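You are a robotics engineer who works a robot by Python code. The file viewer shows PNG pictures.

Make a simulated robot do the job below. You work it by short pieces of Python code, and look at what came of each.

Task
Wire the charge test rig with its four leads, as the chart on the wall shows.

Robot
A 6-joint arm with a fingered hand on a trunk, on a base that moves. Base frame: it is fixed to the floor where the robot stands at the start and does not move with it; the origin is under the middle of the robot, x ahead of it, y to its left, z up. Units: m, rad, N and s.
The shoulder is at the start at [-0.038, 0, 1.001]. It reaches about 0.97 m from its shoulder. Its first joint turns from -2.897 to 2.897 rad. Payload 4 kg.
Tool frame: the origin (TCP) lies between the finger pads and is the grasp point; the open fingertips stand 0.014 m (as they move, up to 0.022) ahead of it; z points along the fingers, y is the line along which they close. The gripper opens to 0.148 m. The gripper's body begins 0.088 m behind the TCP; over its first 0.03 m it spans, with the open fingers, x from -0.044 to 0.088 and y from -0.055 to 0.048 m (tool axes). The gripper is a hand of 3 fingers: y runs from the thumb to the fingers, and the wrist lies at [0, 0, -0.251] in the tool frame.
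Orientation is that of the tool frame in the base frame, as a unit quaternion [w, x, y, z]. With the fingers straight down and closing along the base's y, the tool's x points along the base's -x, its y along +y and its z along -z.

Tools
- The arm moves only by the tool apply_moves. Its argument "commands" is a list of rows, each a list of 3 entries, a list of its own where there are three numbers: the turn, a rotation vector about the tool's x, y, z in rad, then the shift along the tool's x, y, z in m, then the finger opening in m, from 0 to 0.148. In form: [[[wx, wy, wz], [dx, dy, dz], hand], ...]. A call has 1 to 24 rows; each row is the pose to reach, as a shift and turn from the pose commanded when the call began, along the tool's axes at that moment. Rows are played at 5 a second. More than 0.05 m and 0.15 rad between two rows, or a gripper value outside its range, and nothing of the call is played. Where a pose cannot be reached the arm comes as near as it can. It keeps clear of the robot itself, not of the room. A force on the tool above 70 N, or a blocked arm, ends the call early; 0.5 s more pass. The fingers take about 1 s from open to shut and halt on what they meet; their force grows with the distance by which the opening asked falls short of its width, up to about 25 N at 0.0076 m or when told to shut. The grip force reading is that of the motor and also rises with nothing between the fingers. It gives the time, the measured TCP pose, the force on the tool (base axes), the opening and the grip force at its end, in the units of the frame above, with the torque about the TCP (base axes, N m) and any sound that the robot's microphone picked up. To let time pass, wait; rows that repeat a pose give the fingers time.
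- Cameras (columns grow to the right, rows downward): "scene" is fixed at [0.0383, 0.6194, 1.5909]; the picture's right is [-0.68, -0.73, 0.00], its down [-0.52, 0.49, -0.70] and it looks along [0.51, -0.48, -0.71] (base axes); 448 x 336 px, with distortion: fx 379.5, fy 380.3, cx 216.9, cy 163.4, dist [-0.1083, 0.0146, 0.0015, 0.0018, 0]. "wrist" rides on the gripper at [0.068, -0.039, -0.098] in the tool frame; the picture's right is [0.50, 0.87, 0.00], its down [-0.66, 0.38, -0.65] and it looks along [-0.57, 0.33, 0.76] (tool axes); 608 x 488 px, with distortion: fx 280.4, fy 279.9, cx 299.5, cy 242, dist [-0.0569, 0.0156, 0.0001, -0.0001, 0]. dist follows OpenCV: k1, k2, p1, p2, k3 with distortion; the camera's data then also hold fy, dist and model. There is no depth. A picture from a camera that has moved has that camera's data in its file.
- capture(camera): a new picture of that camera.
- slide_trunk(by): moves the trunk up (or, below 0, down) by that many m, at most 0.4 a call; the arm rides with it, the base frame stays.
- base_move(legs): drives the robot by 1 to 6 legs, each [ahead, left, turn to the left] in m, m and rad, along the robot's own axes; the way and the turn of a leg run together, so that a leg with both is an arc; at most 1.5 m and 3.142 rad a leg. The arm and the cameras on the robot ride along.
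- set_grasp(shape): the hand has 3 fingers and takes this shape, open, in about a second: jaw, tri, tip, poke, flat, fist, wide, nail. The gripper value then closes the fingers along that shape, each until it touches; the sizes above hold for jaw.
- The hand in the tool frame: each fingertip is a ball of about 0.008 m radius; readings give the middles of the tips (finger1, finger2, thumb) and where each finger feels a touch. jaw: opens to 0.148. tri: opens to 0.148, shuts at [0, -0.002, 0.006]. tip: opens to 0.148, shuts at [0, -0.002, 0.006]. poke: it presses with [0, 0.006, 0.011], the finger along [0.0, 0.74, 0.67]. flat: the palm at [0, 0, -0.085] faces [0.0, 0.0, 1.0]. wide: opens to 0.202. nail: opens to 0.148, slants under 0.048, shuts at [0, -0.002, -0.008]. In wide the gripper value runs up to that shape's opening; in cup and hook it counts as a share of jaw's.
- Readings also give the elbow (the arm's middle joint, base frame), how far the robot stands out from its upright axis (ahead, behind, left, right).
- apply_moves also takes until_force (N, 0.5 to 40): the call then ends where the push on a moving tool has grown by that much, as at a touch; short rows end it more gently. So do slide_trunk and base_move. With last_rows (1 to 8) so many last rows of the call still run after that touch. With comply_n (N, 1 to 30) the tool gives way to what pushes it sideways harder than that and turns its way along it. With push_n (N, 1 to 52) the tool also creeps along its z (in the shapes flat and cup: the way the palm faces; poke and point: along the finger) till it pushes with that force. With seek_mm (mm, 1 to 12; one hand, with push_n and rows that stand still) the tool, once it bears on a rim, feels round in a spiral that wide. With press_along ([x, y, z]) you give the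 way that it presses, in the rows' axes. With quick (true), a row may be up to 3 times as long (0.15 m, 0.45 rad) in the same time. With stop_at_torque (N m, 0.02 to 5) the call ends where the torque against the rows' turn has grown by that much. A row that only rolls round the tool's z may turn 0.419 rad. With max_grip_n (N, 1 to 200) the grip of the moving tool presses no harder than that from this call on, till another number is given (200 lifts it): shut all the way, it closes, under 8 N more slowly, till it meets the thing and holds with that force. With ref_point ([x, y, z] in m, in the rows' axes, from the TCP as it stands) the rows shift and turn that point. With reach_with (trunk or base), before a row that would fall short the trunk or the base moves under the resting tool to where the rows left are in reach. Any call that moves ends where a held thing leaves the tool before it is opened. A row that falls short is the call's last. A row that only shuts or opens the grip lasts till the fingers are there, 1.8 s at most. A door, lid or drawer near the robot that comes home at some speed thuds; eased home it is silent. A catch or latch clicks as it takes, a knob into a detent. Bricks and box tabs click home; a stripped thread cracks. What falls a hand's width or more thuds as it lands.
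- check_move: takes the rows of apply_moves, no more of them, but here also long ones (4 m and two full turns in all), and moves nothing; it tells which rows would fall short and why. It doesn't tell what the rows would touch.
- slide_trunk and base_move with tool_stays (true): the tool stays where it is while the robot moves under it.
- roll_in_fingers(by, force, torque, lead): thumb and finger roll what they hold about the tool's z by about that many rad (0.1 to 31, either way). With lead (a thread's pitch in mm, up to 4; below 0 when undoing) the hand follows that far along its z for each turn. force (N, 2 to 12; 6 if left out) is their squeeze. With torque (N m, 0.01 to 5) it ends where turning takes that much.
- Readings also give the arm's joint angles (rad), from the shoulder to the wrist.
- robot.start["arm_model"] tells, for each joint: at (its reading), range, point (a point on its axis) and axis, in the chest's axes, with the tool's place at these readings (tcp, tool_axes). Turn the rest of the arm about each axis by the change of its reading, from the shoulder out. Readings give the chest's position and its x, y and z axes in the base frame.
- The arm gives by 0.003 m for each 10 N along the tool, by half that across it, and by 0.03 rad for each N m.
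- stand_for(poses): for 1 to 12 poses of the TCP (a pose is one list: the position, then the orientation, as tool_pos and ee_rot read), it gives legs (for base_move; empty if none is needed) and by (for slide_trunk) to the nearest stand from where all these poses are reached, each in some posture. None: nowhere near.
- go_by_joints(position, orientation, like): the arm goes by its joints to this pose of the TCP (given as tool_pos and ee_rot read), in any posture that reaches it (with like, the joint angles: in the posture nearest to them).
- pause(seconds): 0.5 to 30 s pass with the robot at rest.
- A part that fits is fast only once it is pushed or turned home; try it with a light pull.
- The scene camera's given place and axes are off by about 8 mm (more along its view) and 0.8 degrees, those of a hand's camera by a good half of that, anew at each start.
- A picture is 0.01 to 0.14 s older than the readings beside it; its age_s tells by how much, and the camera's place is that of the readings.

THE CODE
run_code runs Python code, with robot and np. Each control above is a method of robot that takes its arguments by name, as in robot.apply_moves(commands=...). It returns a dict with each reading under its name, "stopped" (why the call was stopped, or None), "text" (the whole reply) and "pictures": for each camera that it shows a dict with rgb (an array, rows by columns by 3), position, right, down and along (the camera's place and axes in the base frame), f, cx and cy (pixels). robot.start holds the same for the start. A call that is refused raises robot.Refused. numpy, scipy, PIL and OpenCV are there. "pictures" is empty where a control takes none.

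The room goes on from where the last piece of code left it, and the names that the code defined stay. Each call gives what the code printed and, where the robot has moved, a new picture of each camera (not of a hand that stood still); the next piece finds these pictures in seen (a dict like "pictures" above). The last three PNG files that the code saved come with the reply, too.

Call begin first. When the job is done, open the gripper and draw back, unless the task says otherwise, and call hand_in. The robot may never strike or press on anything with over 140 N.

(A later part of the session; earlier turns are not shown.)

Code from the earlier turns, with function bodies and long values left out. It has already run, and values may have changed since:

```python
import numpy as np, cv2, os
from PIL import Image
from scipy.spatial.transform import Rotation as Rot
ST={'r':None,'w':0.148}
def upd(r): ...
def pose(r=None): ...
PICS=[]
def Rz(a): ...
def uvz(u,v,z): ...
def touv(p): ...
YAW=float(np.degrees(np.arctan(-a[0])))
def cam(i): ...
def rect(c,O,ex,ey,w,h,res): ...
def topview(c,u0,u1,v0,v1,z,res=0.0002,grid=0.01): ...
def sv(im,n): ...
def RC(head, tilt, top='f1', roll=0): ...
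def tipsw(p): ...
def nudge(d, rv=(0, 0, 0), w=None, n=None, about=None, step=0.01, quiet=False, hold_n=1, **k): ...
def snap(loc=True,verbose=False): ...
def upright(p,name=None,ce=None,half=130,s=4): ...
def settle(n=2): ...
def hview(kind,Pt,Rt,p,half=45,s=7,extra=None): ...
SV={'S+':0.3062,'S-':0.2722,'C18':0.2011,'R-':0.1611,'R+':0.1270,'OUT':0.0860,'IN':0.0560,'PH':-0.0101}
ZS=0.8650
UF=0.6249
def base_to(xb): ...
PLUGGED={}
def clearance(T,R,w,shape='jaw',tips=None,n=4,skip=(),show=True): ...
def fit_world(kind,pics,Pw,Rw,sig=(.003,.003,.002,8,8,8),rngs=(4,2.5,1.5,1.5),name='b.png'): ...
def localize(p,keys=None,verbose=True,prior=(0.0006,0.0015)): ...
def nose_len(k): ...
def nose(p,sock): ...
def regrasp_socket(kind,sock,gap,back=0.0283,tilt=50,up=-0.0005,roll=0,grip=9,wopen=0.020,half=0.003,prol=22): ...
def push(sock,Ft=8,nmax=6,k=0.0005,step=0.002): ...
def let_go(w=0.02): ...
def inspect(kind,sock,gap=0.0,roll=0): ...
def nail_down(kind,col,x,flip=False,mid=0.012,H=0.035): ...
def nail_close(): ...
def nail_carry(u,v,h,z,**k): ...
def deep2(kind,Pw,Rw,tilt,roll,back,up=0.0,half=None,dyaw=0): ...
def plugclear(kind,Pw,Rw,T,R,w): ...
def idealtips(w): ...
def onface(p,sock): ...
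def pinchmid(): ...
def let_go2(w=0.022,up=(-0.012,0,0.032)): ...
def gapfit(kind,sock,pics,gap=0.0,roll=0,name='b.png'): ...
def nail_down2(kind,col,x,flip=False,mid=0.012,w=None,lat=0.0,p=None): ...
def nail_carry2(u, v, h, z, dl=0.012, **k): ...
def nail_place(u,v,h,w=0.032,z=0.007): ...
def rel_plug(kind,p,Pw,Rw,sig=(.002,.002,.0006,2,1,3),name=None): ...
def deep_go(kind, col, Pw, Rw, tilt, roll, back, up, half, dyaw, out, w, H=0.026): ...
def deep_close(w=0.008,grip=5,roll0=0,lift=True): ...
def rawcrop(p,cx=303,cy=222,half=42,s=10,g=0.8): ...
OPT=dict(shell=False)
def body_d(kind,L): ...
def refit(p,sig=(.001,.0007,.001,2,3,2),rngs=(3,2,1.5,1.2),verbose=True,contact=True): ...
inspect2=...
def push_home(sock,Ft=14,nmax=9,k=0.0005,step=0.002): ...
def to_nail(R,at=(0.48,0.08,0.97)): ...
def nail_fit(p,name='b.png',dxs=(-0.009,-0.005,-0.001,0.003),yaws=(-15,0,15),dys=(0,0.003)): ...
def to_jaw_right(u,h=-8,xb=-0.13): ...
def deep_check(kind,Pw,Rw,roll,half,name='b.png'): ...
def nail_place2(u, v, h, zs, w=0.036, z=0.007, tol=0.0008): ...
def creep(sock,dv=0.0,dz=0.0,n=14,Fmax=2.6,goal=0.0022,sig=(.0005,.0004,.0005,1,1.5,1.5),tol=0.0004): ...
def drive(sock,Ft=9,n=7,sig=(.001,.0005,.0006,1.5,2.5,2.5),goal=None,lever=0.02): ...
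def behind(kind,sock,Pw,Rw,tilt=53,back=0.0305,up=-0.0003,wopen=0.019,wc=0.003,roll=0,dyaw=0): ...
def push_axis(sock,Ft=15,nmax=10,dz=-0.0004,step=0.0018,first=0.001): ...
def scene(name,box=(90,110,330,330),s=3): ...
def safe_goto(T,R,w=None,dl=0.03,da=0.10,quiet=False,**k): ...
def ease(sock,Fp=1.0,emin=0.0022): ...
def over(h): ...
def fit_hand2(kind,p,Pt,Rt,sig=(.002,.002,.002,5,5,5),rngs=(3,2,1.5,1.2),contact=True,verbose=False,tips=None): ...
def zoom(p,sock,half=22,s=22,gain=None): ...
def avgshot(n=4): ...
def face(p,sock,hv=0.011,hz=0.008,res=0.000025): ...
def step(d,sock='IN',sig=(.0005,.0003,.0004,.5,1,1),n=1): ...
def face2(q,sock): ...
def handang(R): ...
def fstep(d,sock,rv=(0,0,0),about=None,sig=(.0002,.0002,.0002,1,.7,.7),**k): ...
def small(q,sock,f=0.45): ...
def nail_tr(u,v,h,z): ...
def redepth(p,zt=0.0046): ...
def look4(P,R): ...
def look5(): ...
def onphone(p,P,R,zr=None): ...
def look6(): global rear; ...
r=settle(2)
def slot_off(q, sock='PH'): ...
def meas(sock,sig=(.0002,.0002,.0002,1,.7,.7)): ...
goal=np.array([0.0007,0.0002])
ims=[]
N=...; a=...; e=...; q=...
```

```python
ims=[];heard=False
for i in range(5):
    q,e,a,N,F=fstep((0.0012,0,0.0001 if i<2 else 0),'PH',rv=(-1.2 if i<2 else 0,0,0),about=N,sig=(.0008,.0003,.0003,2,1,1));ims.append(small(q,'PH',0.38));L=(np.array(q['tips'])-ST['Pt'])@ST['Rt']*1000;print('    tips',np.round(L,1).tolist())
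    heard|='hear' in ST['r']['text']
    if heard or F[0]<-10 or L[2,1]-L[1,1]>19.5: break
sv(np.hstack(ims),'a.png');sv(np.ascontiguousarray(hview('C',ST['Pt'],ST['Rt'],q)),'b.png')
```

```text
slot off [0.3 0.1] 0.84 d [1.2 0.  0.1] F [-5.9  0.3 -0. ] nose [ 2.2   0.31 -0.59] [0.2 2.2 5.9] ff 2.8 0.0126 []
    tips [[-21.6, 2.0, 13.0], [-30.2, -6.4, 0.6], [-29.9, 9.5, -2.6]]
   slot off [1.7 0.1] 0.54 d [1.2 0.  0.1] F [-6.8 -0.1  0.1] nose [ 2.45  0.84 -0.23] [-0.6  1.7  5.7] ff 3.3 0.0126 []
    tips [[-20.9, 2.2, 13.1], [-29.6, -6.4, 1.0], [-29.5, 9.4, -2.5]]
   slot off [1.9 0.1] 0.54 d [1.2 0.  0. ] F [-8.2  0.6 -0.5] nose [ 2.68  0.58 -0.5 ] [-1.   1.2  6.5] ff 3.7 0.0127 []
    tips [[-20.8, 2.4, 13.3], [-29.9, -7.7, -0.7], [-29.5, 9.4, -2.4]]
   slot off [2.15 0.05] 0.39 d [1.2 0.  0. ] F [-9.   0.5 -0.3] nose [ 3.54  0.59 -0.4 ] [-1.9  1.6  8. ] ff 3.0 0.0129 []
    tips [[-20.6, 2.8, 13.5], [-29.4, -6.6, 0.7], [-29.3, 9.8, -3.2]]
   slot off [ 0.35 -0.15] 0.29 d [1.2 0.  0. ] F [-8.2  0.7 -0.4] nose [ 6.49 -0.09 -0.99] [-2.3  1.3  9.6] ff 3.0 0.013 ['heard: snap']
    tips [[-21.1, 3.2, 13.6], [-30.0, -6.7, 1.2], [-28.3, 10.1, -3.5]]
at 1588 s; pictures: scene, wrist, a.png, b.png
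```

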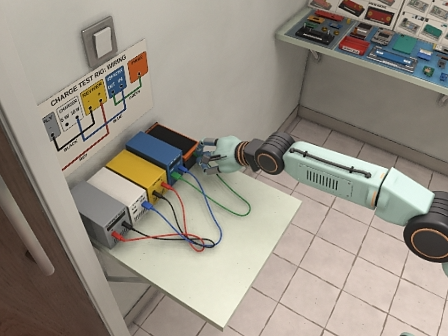

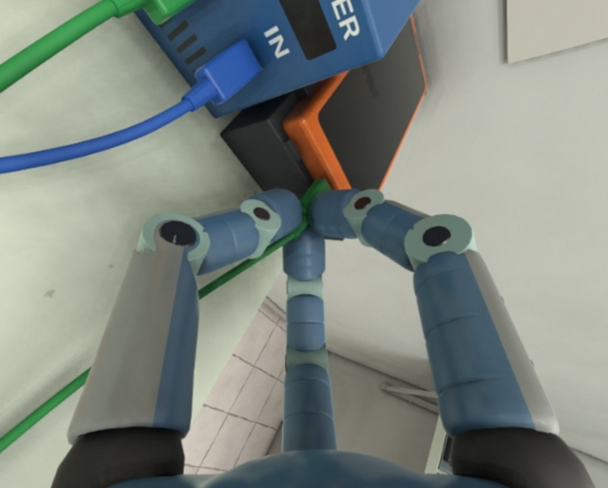

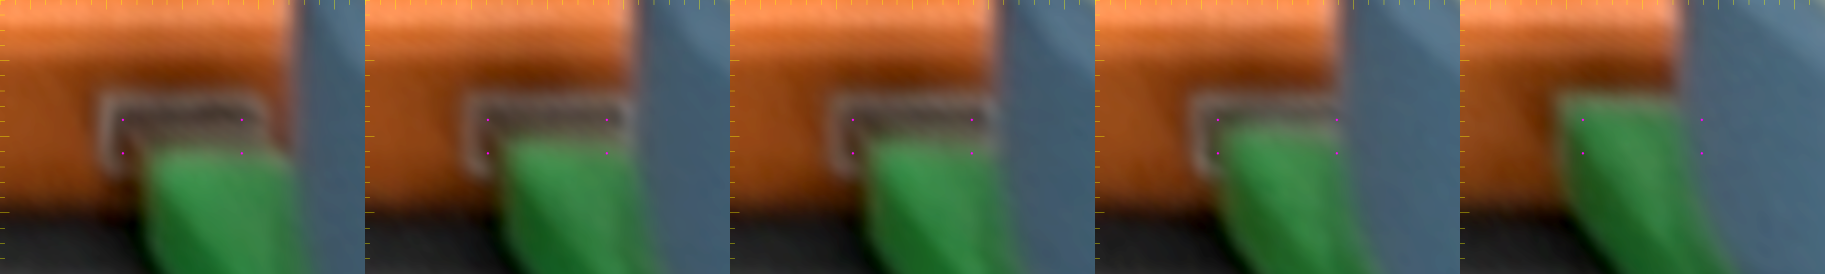

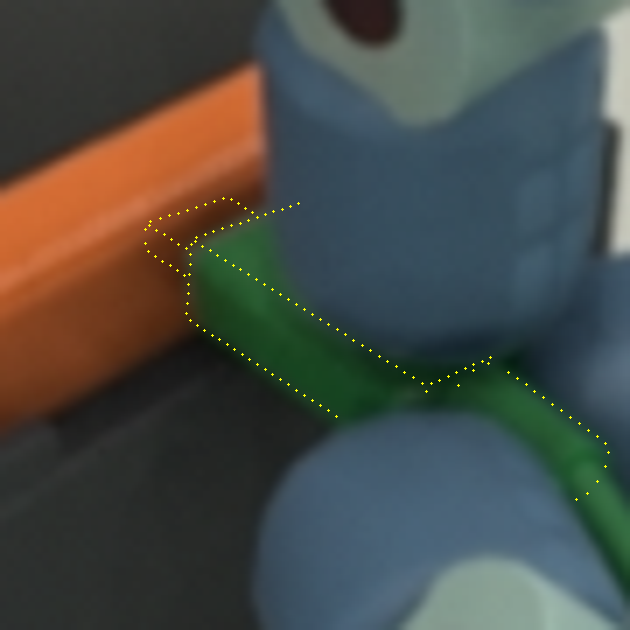

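```python
q,e,a,N,F=fstep((0.0013,0.0002,0),'PH',sig=(.0008,.0003,.0003,2,1,1));im1=small(q,'PH')
r=nudge((-0.0048,0,0),n=4,hold_n=2,quiet=True);print(np.round(touv(r['mean force']),1))
r=nudge((-0.0012,0,0),w=0.018,n=1,hold_n=5,max_grip_n=200,quiet=True);print(np.round(touv(r['mean force']),1),r['gripper_width'],r.get('touch'))
q=avgshot(2);im2=small(q,'PH')
r=nudge((-0.006,0,0.020),n=6,hold_n=1,quiet=True);print(np.round(touv(r['wrist_force']),1))
r=nudge((-0.022,0,0.020),hold_n=1,quiet=True)
PLUGGED['PH']='C';OPT['C']=None
safe_goto(uvz(0.55,-0.01,0.915),RC(0,50,'f1'),0.05,quiet=True);print(ST['r']['joint angles'])
sv(np.hstack([im1,im2]),'a.png')
```

```text
slot off [-0.15 -0.1 ] 0.2 d [1.3 0.2 0. ] F [-7.8  0.9 -0. ] nose [ 6.91 -0.34 -1.32] [-2.8  1.3  9.6] ff 3.1 0.013 []
[-0.1  0.  -0.2]
[-0.   0.2  0. ] 0.0179 None
[-0.2 -0.3  0.5]
[-0.126, 0.627, 0.0, 0.798, 0.122, 0.607, 0.848]
at 1595 s; pictures: scene, wrist, a.png
```

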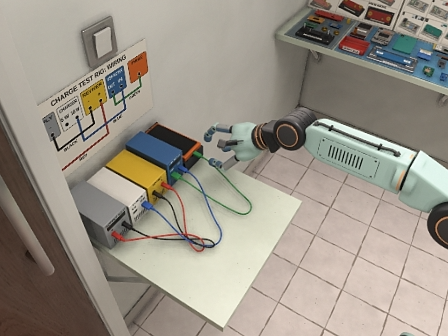

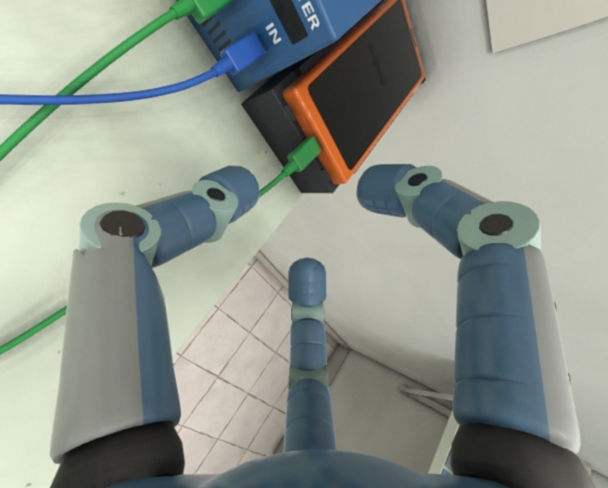

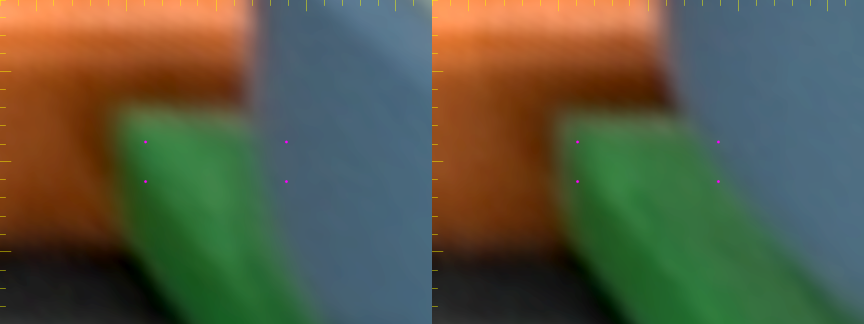

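```python
base_to(-0.22);safe_goto(uvz(0.55,-0.01,0.915),RC(0,40,'f1'),0.07,quiet=True);base_to(-0.14);print(ST['r']['joint angles'])
OPT['shell']=False
g=inspect2('C','PH',0.0004,0);pp=PICS[-2:]
Pf,Rf=fit_world('C',pp,uvz(UF-0.0004,SV['PH'],ZS),Rz(YAW),sig=(.003,.001,.001,5,5,5),name=None)
sv(np.hstack([topview(cam(x),0.59,0.66,-0.06,0.04,0.8682,res=0.000125) for x in pp]),'c.png')
```

```text
base [-0.2178, 0.0025, 0.005] None
base [-0.1406, 0.0011, 0.008] None
[-0.173, 0.227, 0.0, 1.419, 0.026, 0.56, 0.942]
fit n 244 rms 0.41 x [-0.0006  0.0006 -0.0002  0.9729 -0.3476 -0.7893] sd [0.0001 0.0001 0.0001 0.8771 0.1906 0.1654]
front [ 0.6239 -0.0097  0.8649] head/pitch/roll [-0.8 -0.3  1. ]
gap mm 0.98
fit n 243 rms 0.27 x [-0.0017  0.0015  0.0017  5.1645 -0.8394 -3.3445] sd [0.0001 0.0001 0.0002 1.6734 0.7472 0.3848]
front [ 0.6228 -0.0093  0.8669] head/pitch/roll [-3.4 -0.7  5.2]
at 1604 s; pictures: scene, wrist, b.png, a.png, c.png
```

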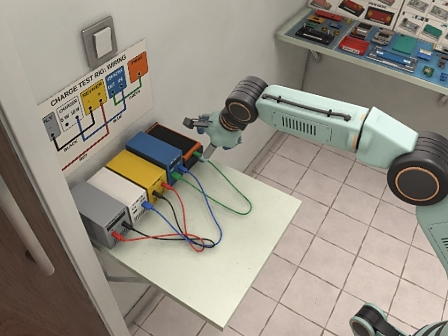

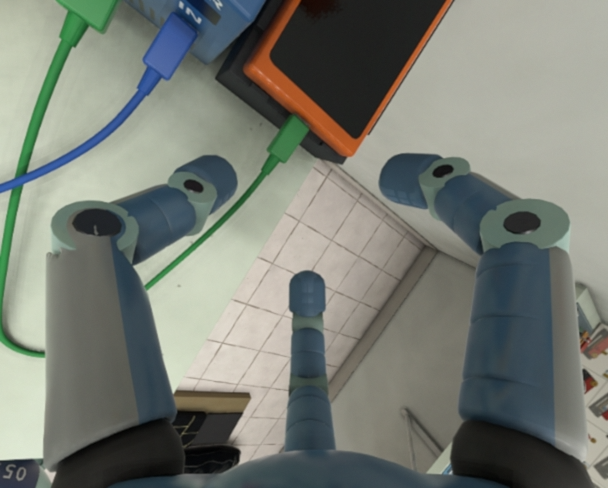

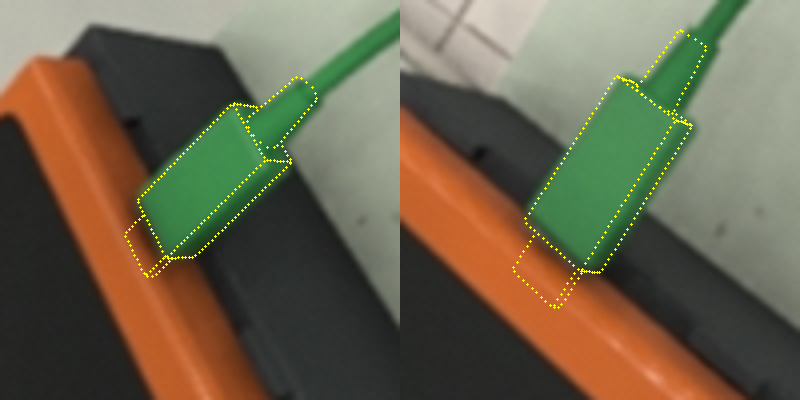

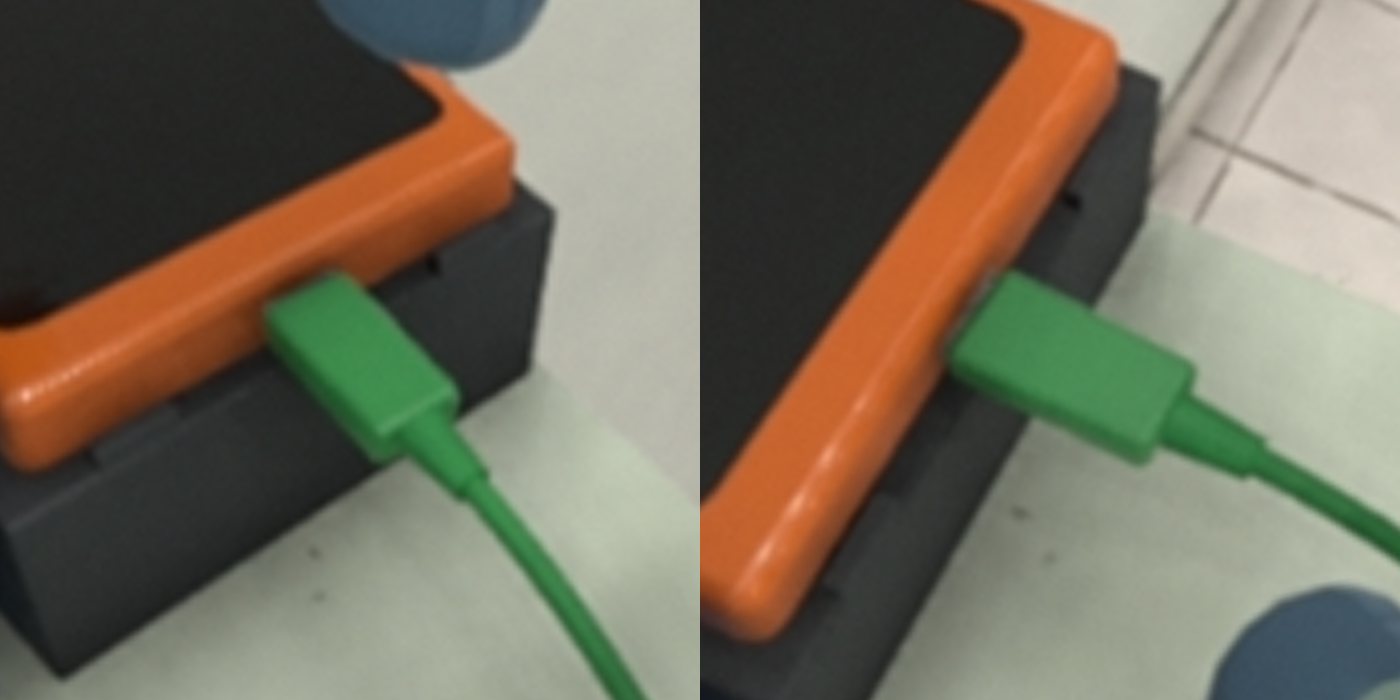

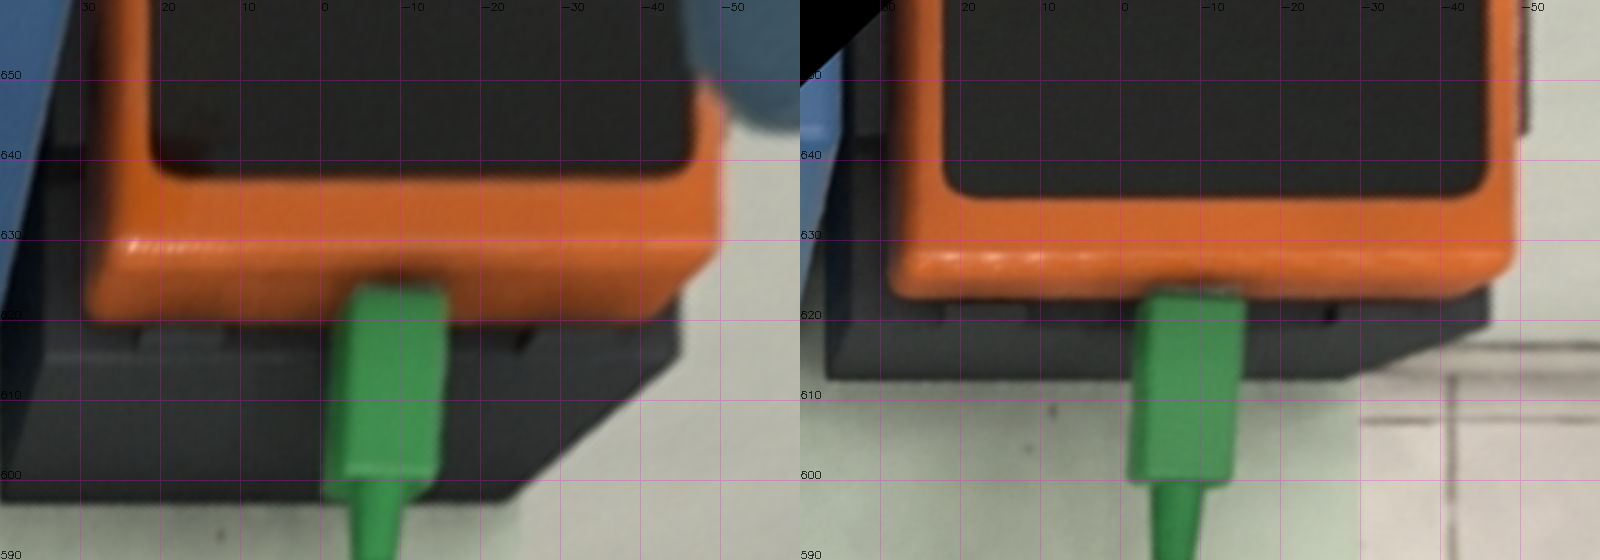

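```python
safe_goto(uvz(0.56,-0.008,0.91),RC(0,40,'f1'),0.04,quiet=True);base_to(-0.21)
safe_goto(uvz(0.565,-0.008,0.905),RC(0,53,'f1'),0.025,quiet=True);base_to(-0.265);print(ST['r']['joint angles'])
Pw=uvz(UF-0.001,SV['PH']+0.0003,ZS);Rw=Rz(YAW-3)
p=behind('C','PH',Pw,Rw,tilt=53,back=0.0315,up=0.0012,wopen=0.019,wc=0.0085)
print(ST['r']['gripper_width'],ST['r']['finger_force'],ST['r'].get('touch'),np.round(touv(ST['r']['mean force']),1),np.round(tipsw(p)-[UF,SV['PH'],ZS],4).tolist())
```

```text
base [-0.2138, -0.0012, 0.002] None
base [-0.2633, -0.0015, 0.01] None
[-0.131, 0.548, 0.0, 1.004, 0.157, 0.433, 0.812]
clear [('tailPH', 'f2dist', 2.2), ('plugPH', 'f2dist', 4.9), ('tailPH', 'thdist', 5.7)]
corr mm [  3.3  -1.1 -11.5] deg [ 0.1 -0.1 -0.1]
corr mm [  0.9   0.4 -12.5] deg [ 0.  -0.1 -0.1]
corr mm [ 0.2  0.1 -1.1] deg [ 0.2 -0.1  0. ]
t 1619.2 uvz [ 0.5893 -0.0079  0.8711] F [-0.2 -0.1 -0. ] w 0.0084 ff 2.9 {'touch': [[0.0018, 0.0032, 0.0101], None, None]} 
fit2 n 82 score 0.64 x [ 0.3 -0.4  0.2] [-2.5  1.8  1.3] sd [0.57 0.42 0.64] [1.1 1.7 1.1] tip d [ 7.8 10.7 10.8]
plug front uvz [ 0.6242 -0.0099  0.8647] head/pitch(down+)/roll [-1.8  1.9 -2.5] 
 tips in plug frame mm [[-26.2, 0.1, 11.0], [-34.0, -8.2, 0.1], [-34.1, 8.9, 0.1]]
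0.0084 2.9 [[0.0018, 0.0032, 0.0101], None, None] [-0.2 -0.1 -0. ] [[-0.0265, 0.0016, 0.0116], [-0.035, -0.0069, 0.0013], [-0.0345, 0.0102, 0.0005]]
at 1619 s; pictures: scene, wrist, b.png
```

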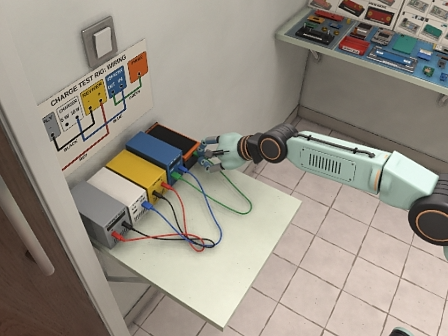

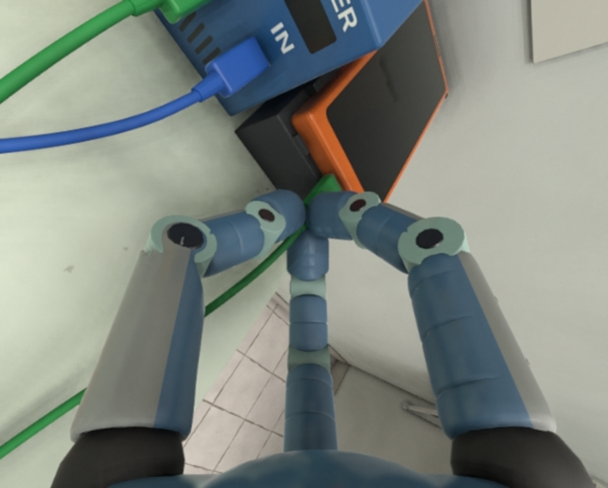

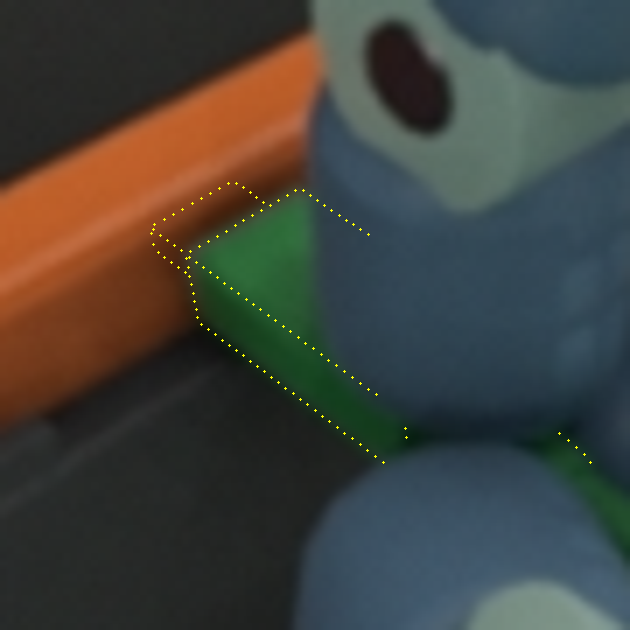

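```python
def pstep(du,k=0.5):
    global p
    t=tipsw(p);m=(t[1]+t[2])/2-[UF,SV['PH']+0.0006,ZS+0.0004]
    d=np.array([du,np.clip(-k*m[1],-.0006,.0006),np.clip(-k*m[2],-.0006,.0006)])
    r=nudge(d,n=3,hold_n=3,quiet=True);F=touv(r['mean force']);p=snap();t=tipsw(p)-[UF,SV['PH'],ZS]
    print('d',np.round(d*1000,1),'F',np.round(F,1),'tips',np.round(t*1000,1).tolist(),r['gripper_width'],r['finger_force'],[x is not None for x in (r.get('touch') or [])],[l for l in r['text'].split('\n') if 'hear' in l]);return F,t
ims=[small(p,'PH',0.38)]
for i in range(3): F,t=pstep(0.0012)
r=nudge((0,0,0),w=0.005,n=1,hold_n=4,max_grip_n=4,quiet=True);p=snap();ims.append(small(p,'PH',0.38))
for i in range(8):
    F,t=pstep(0.0012)
    if F[0]<-12 or t[1:,0].mean()>-0.0265 or t[2,1]-t[1,1]>0.0205: break
ims.append(small(p,'PH',0.38));sv(np.hstack(ims),'a.png')
```

```text
d [ 1.2 -0.5 -0.3] F [-0.5  0.1  0.3] tips [[-23.2, 0.9, 10.6], [-32.5, -7.5, -1.0], [-32.5, 9.8, -1.0]] 0.004 0.3 [True, False, False] []
d [ 1.2 -0.3  0.6] F [-1.1  0.4  0.1] tips [[-22.1, -0.1, 12.1], [-31.4, -8.5, 0.6], [-31.4, 8.8, 0.5]] 0.004 0.4 [False, True, True] []
d [ 1.2  0.2 -0.1] F [-3.1  0.3 -0. ] tips [[-20.8, -0.1, 10.8], [-30.1, -8.5, -0.7], [-30.1, 8.8, -0.8]] 0.004 0.9 [False, True, True] []
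d [ 1.2 -0.1  0.6] F [-3.4  0.2 -0.5] tips [[-19.7, -0.1, 12.4], [-30.3, -9.7, 1.3], [-29.8, 8.6, 1.0]] 0.0062 0.0 [False, True, True] []
d [ 1.2  0.6 -0.4] F [-6.7  0.1 -0.1] tips [[-19.5, 1.1, 11.9], [-29.2, -7.7, 0.0], [-28.9, 11.5, 0.7]] 0.0049 0.0 [False, True, True] []
d [ 1.2 -0.6  0. ] F [-7.6  0.1 -0.1] tips [[-18.8, 0.4, 11.9], [-28.9, -8.6, 0.0], [-28.7, 9.7, 0.2]] 0.0048 0.0 [False, True, True] []
d [1.2 0.  0.1] F [-10.7   0.2   0. ] tips [[-18.3, -0.2, 12.4], [-28.7, -8.3, 0.9], [-28.7, 8.9, 0.8]] 0.0048 0.0 [False, True, True] []
d [ 1.2  0.2 -0.2] F [-11.9  -0.8  -0.1] tips [[-17.8, -0.0, 12.1], [-28.4, -8.8, -0.6], [-28.1, 9.0, 0.5]] 0.0057 0.0 [False, True, True] []
d [1.2 0.2 0.2] F [-13.1  -1.7  -0.2] tips [[-18.3, 1.1, 12.5], [-28.3, -8.0, 0.3], [-28.0, 9.5, 0.5]] 0.0042 0.0 [False, True, True] []
at 1633 s; pictures: scene, wrist, a.png
```

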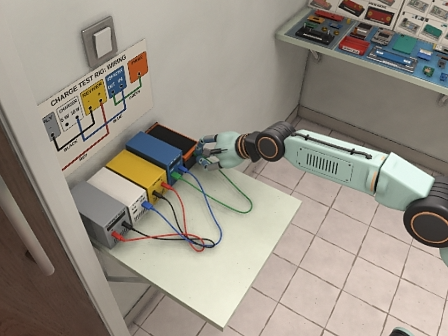

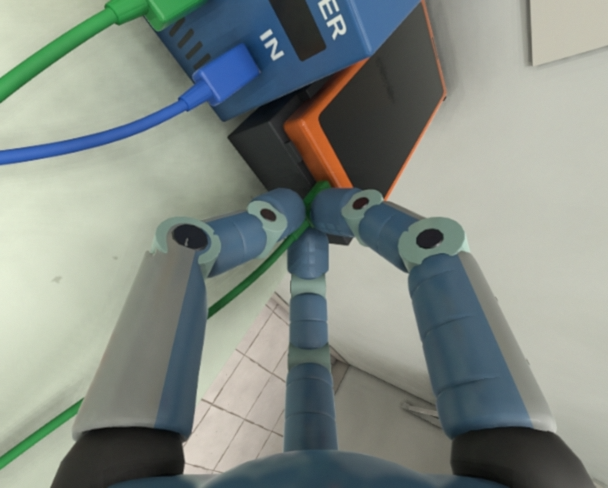

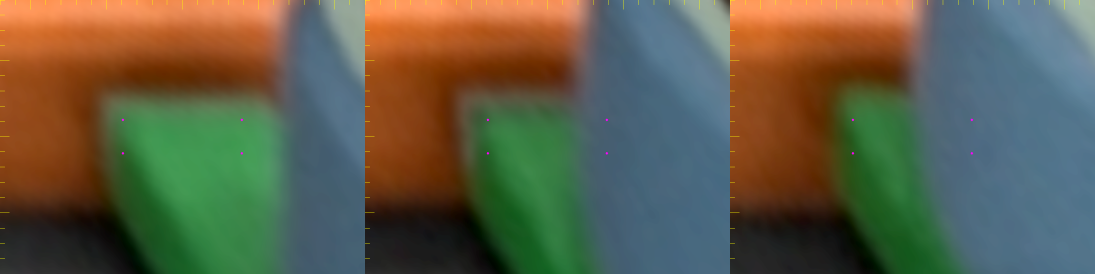

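```python
r=nudge((-0.004,0,0),n=4,hold_n=2,quiet=True);print(np.round(touv(r['mean force']),1));p=snap();ims=[small(p,'PH',0.38)]
r=nudge((-0.0025,0,0),w=0.017,n=1,hold_n=5,max_grip_n=200,quiet=True);print(np.round(touv(r['mean force']),1),r['gripper_width'],r.get('touch'));p=snap();ims.append(small(p,'PH',0.38))
r=nudge((-0.002,0,0),w=0.023,n=1,hold_n=3,quiet=True);print(np.round(touv(r['mean force']),1),r['gripper_width'],r.get('touch'));p=snap();ims.append(small(p,'PH',0.38))
r=nudge((-0.006,0,0.020),n=6,hold_n=1,quiet=True);r=nudge((-0.022,0,0.020),hold_n=1,quiet=True)
safe_goto(uvz(0.55,-0.01,0.915),RC(0,48,'f1'),0.05,quiet=True)
base_to(-0.20);safe_goto(uvz(0.55,-0.01,0.915),RC(0,40,'f1'),0.07,quiet=True);base_to(-0.14)
g=inspect2('C','PH',0.0004,0);pp=PICS[-2:]
Pf,Rf=fit_world('C',pp,uvz(UF-0.0004,SV['PH'],ZS),Rz(YAW),sig=(.003,.0003,.0003,5,5,5),name=None)
sv(np.hstack(ims),'c.png')
```

```text
[-7.9 -0.5 -0.2]
[ 0.  -0.2 -0.1] 0.0183 None
[ 0.  -0.1 -0.4] 0.024 None
base [-0.2018, 0.0003, 0.012] None
base [-0.1448, -0.0037, 0.008] None
fit n 244 rms 0.33 x [-0.0004  0.0001  0.0001  1.5215 -0.0303  0.0005] sd [0.0001 0.     0.0001 0.8946 0.1874 0.1497]
front [ 0.6241 -0.01    0.8651] head/pitch/roll [ 0.  -0.   1.5]
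gap mm 0.85
fit n 246 rms 0.28 x [-0.0007  0.0005  0.0009  4.7396 -3.1224  1.4347] sd [0.0001 0.0001 0.0002 1.8946 0.8362 0.4587]
front [ 0.6238 -0.0094  0.8666] head/pitch/roll [ 1.3 -3.2  4.7]
at 1649 s; pictures: scene, wrist, b.png, a.png, c.png
```

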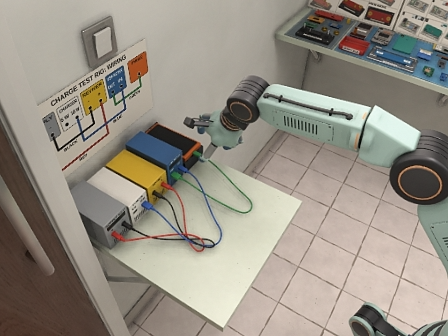

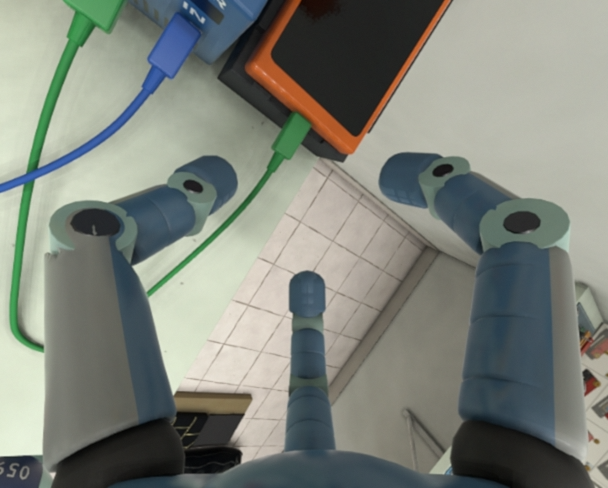

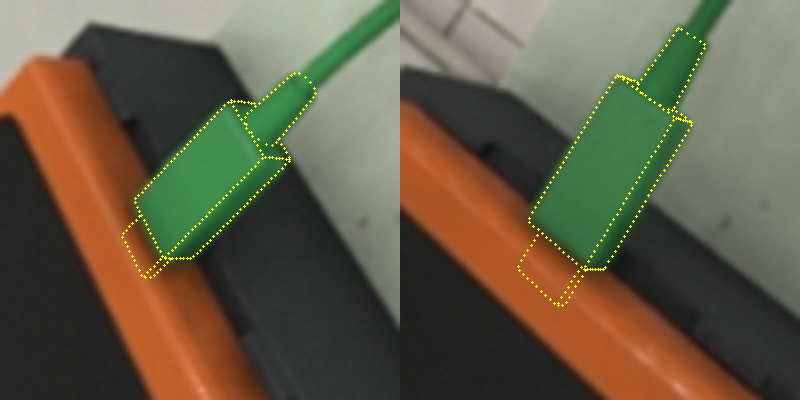

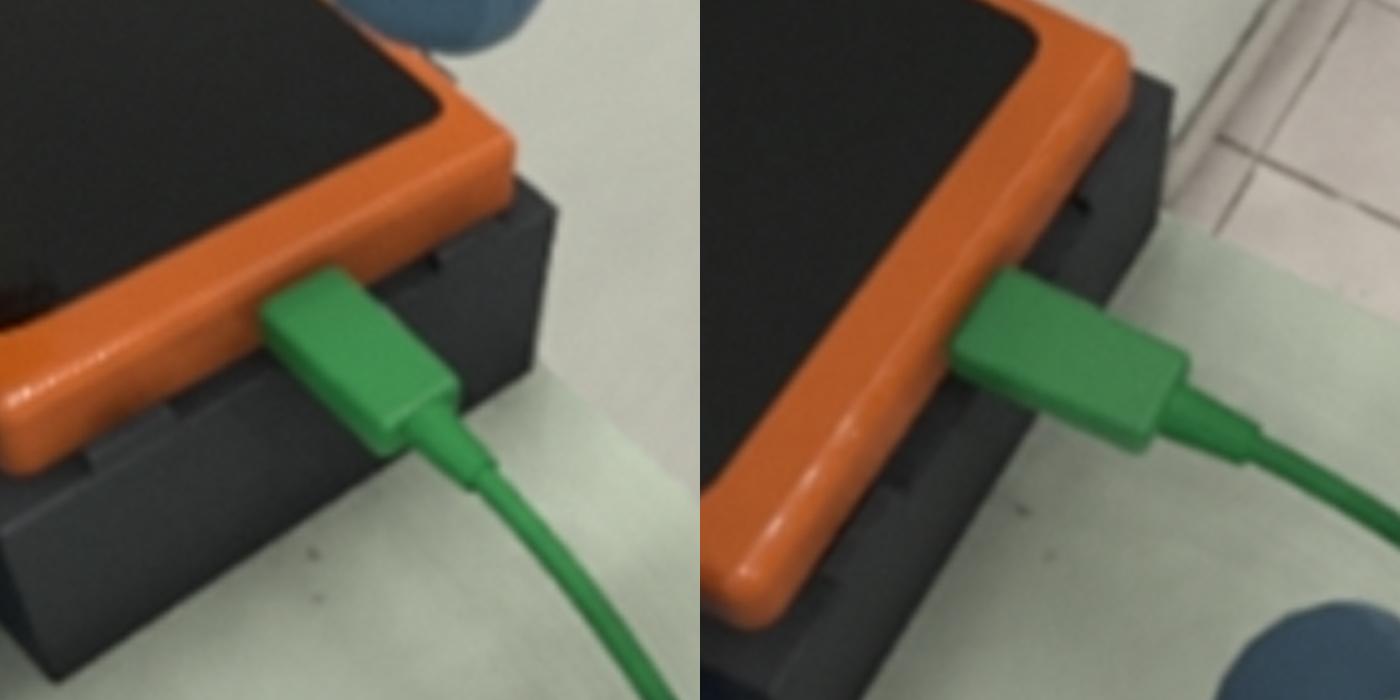

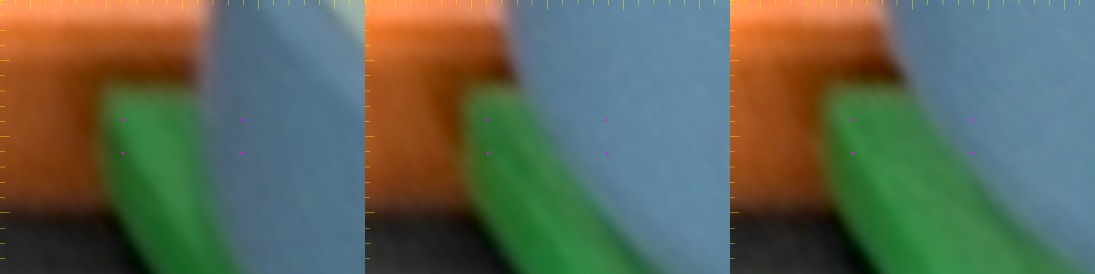

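```python
r=nudge((-0.025,0,0.03),hold_n=0,quiet=True);base_to(-0.10)
views={}
for v in (0.04,0.11,0.18,0.25):
    T,R=uvz(0.555,v,0.935),RC(0,35,'f1')
    if clearance(T,R,0.11,n=1)<0.008: print('skip',v);continue
    safe_goto(T,R,0.11,quiet=True);settle(3);views[v]=avgshot(2);localize(views[v])
sv(np.vstack([np.hstack([np.rot90(views[v]['rgb']) for v in views])]),'a.png')
```

```text
base [-0.0971, -0.0008, 0.009] None
clear [('meter', 'f1dist', 49.0)]
loc face 16 specks 0 median px 0.1 dx [-0.4 -0.  -0.6 -0.1  0.5  0.3]
clear [('meter', 'f1dist', 49.4)]
loc face 37 specks 3 median px 0.13 dx [ 0.4  0.1 -0.4 -0.4 -0.6 -1. ]
clear [('tailR+', 'f2nail', 62.2)]
loc face 58 specks 4 median px 0.14 dx [-0.4  0.2 -0.2 -0.4  0.7 -0. ]
clear [('supply', 'f1dist', 50.0)]
loc face 73 specks 2 median px 0.1 dx [-0.1  0.3 -0.6 -0.3 -0.1  0.4]
at 1659 s; pictures: scene, wrist, a.png
```

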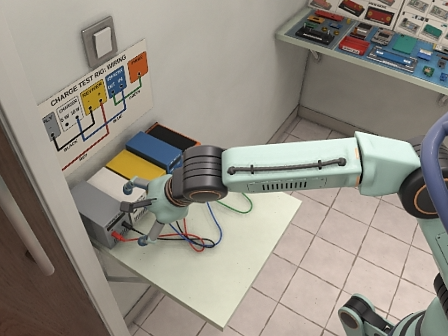

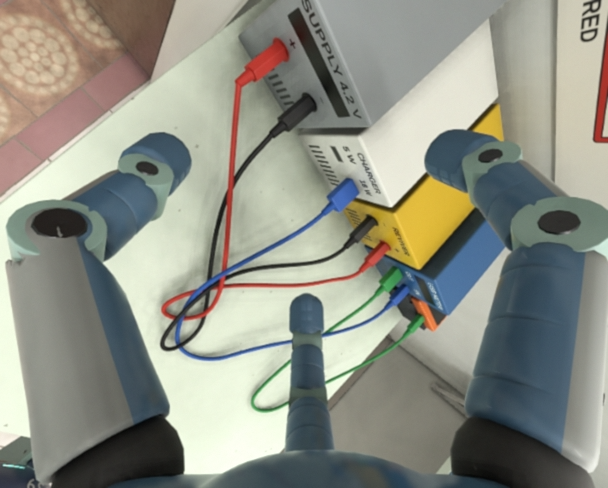

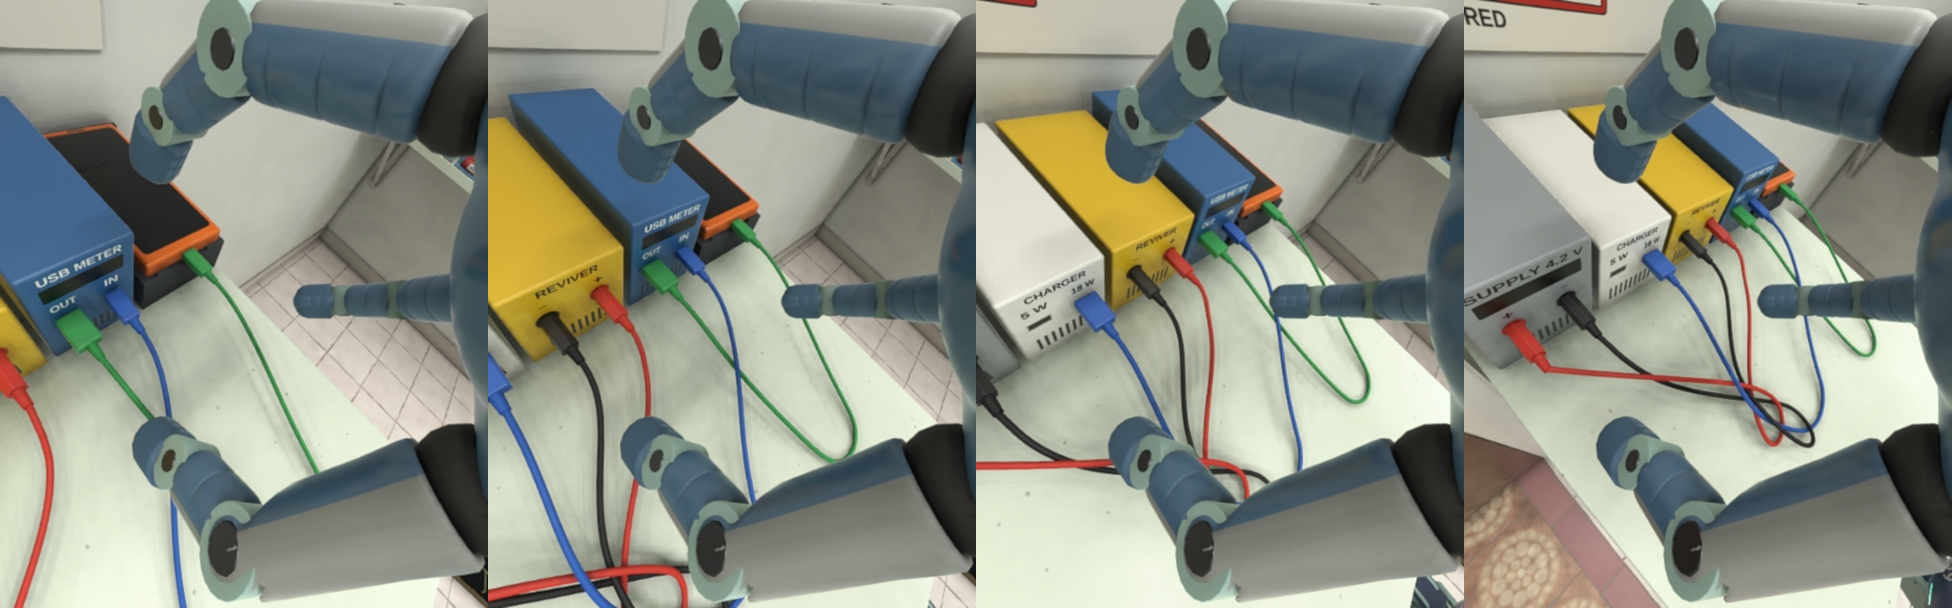

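```python
use={'S+':(0.25,),'S-':(0.25,),'C18':(0.18,0.25),'R-':(0.11,0.18),'R+':(0.11,0.18),'OUT':(0.04,0.11),'IN':(0.04,0.11),'PH':(0.04,)}
ims=[]
for s,vs in use.items():
    k=PLUGGED[s];best=None
    print(s,k,end=' ')
    P,R=fit_world(k,[views[v] for v in vs],uvz(UF-0.0005,SV[s],ZS),Rz(YAW),sig=(.003,.0001,.0001,15 if k=='B' else 1,.3,.3),name=None);print('   gap mm',round((UF-touv(P)[0])*1000,2))
    ims.append(upright(views[vs[0]],ce=uvz(UF-0.012,SV[s],ZS),half=45,s=4))
sv(np.vstack([np.hstack(ims[:4]),np.hstack(ims[4:])]),'a.png')
sc=robot.capture(camera='scene')['pictures']['scene']['rgb'];sv(np.array(Image.fromarray(sc).crop((20,55,170,185)).resize((1050,910),Image.BICUBIC)),'b.png')
```

```text
S+ B fit n 133 rms 0.3 x [-0.0002 -0.0001  0.     16.5764  0.0202  0.0152] sd [0.0001 0.     0.0001 1.1614 0.2908 0.1655]
front [0.6242 0.3061 0.865 ] head/pitch/roll [ 0.   0.  16.6]
   gap mm 0.74
S- B fit n 132 rms 0.29 x [ -0.0001  -0.       0.     -14.3769   0.0459   0.0823] sd [0.0001 0.     0.0001 6.0589 0.2956 0.196 ]
front [0.6243 0.2722 0.865 ] head/pitch/roll [  0.1   0.1 -14.4]
   gap mm 0.63
C18 A fit n 285 rms 0.24 x [ 0.0001  0.0001 -0.0001  0.5143 -0.2798 -0.6604] sd [0.0001 0.     0.0001 0.7363 0.2568 0.1729]
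front [0.6245 0.2011 0.865 ] head/pitch/roll [-0.7 -0.3  0.5]
   gap mm 0.42
R- B fit n 266 rms 0.38 x [ 0.0011  0.      0.     10.2345 -0.2468 -0.0523] sd [0.0001 0.     0.0001 1.2687 0.2755 0.2052]
front [0.6255 0.1611 0.8651] head/pitch/roll [-0.1 -0.2 10.2]
   gap mm -0.64
R+ B fit n 266 rms 0.39 x [ 0.0004  0.      0.      4.7727 -0.2084 -0.1332] sd [0.0001 0.0001 0.0001 1.347  0.2659 0.203 ]
front [0.6248 0.127  0.8651] head/pitch/roll [-0.1 -0.2  4.8]
   gap mm 0.14
OUT A fit n 286 rms 0.3 x [ 0.0001  0.0001  0.0001  2.0996 -0.1772 -0.0393] sd [0.0001 0.     0.0001 0.6873 0.256  0.1534]
front [0.6245 0.0861 0.8651] head/pitch/roll [-0.  -0.2  2.1]
   gap mm 0.39
IN C fit n 244 rms 0.31 x [-0.      0.0005 -0.0002  0.8739 -0.4447 -1.519 ] sd [0.0001 0.0001 0.0001 0.8623 0.2667 0.2148]
front [0.6244 0.0562 0.8649] head/pitch/roll [-1.5 -0.4  0.9]
   gap mm 0.54
PH C fit n 122 rms 0.21 x [ 0.0004  0.0001 -0.     -0.1602 -0.0885 -0.157 ] sd [0.0001 0.0001 0.0001 0.9588 0.2709 0.2406]
front [ 0.6248 -0.01    0.865 ] head/pitch/roll [-0.2 -0.1 -0.2]
   gap mm 0.05
at 1659 s; pictures: a.png, b.png
```

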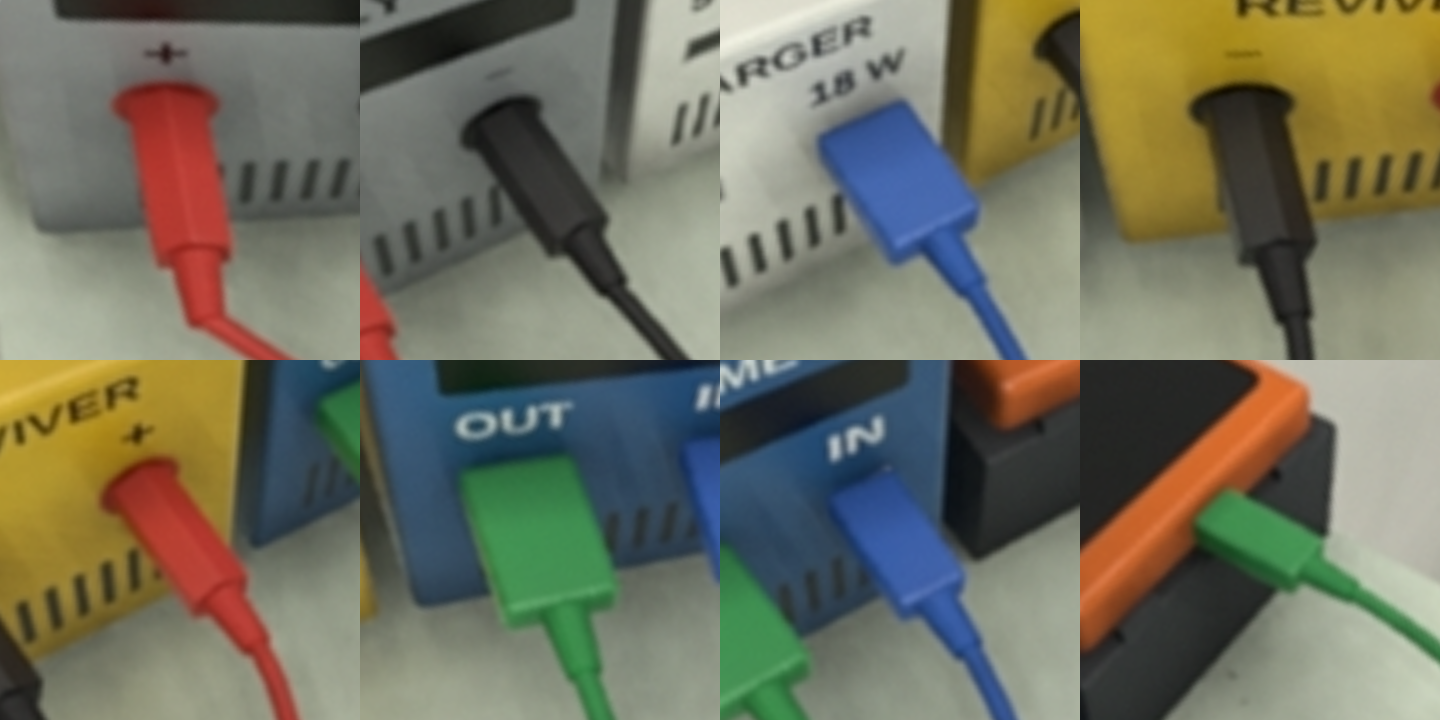

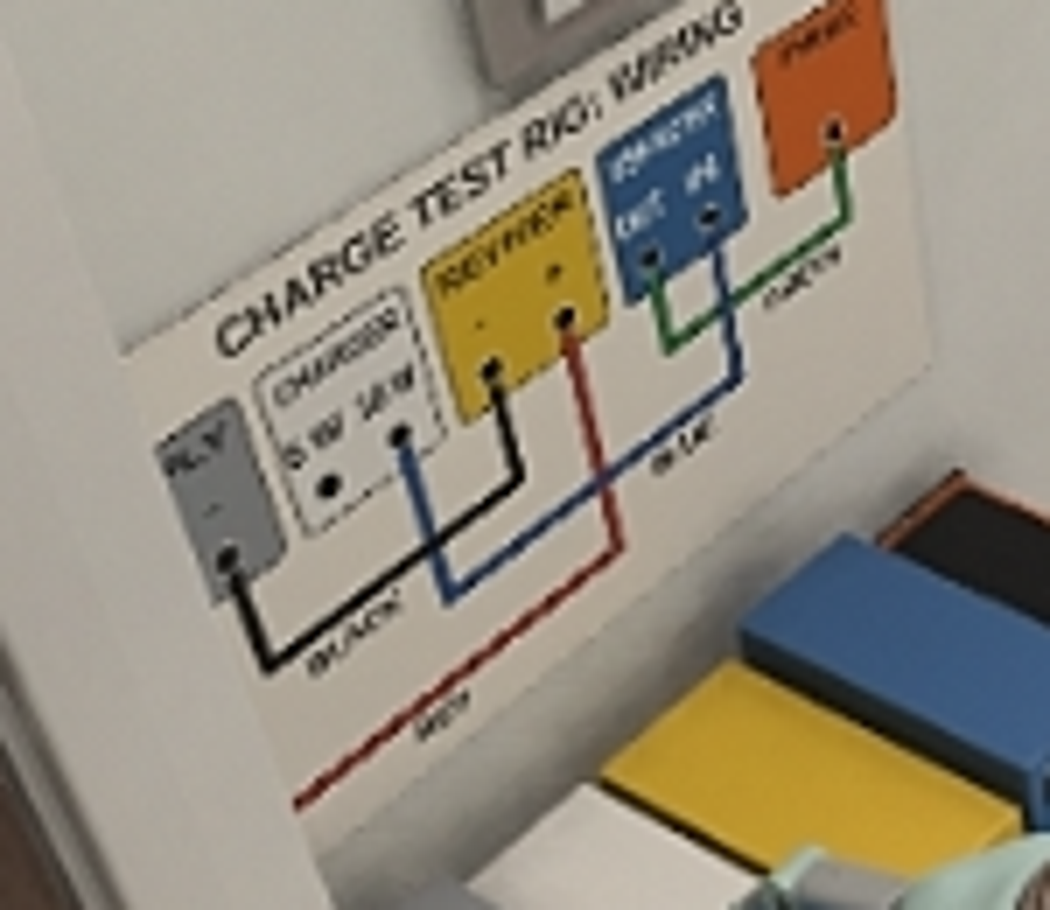

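```python
safe_goto(uvz(0.49,0.17,0.99),RC(0,30,'f1'),0.148,quiet=True)
safe_goto(uvz(0.44,0.10,1.02),RC(0,30,'f1'),0.148,quiet=True)
r=upd(robot.base_move(legs=[[-0.06,0,0]]));r=upd(robot.pause(seconds=5));print(r['text'])
p=snap(verbose=True);sv(np.ascontiguousarray(np.rot90(np.array(Image.fromarray(p['rgb']).resize((1094,878),Image.BICUBIC)))),'a.png');scene('b.png')
```

```text
t: 1667.9
tool_pos: [0.3391, 0.2031, 1.0191]
ee_rot: [0.037, 0.895, 0.36, 0.259]
wrist_force: [-0.7, 0.3, 0.0]
mean force: [0.06, 0.02, 0.02]
moment: [-0.01, 0.01, 0.04]
gripper_width: 0.1478
finger_force: 0.1
shape: jaw
fingertips: [[0.0713, 0.0402, 0.0052], [-0.071, 0.0404, 0.0066], [0.0008, -0.0818, 0.0057]]
joint angles: [-0.531, -0.112, 0.0, 1.555, -0.3, 0.986, 1.405]
elbow: [-0.083, 0.001, 1.223]
trunk travel left (down, up): [-0.014, 0.302]
robot x, y, heading: [-0.1594, -0.0003, 0.009]
stands out: [0.584, 0.309, 0.344, 0.26]
chest position: [-0.1995, -0.0011, 0.8674]
chest axes: [[0.9699, 0.0109, -0.2432], [-0.0112, 0.9999, 0.0], [0.2432, 0.0027, 0.97]]
loc face 16 specks 4 median px 0.09 dx [ 0.  -0.2 -0.5 -0.6  1.6  0.1]
at 1668 s; pictures: scene, wrist, a.png, b.png
```

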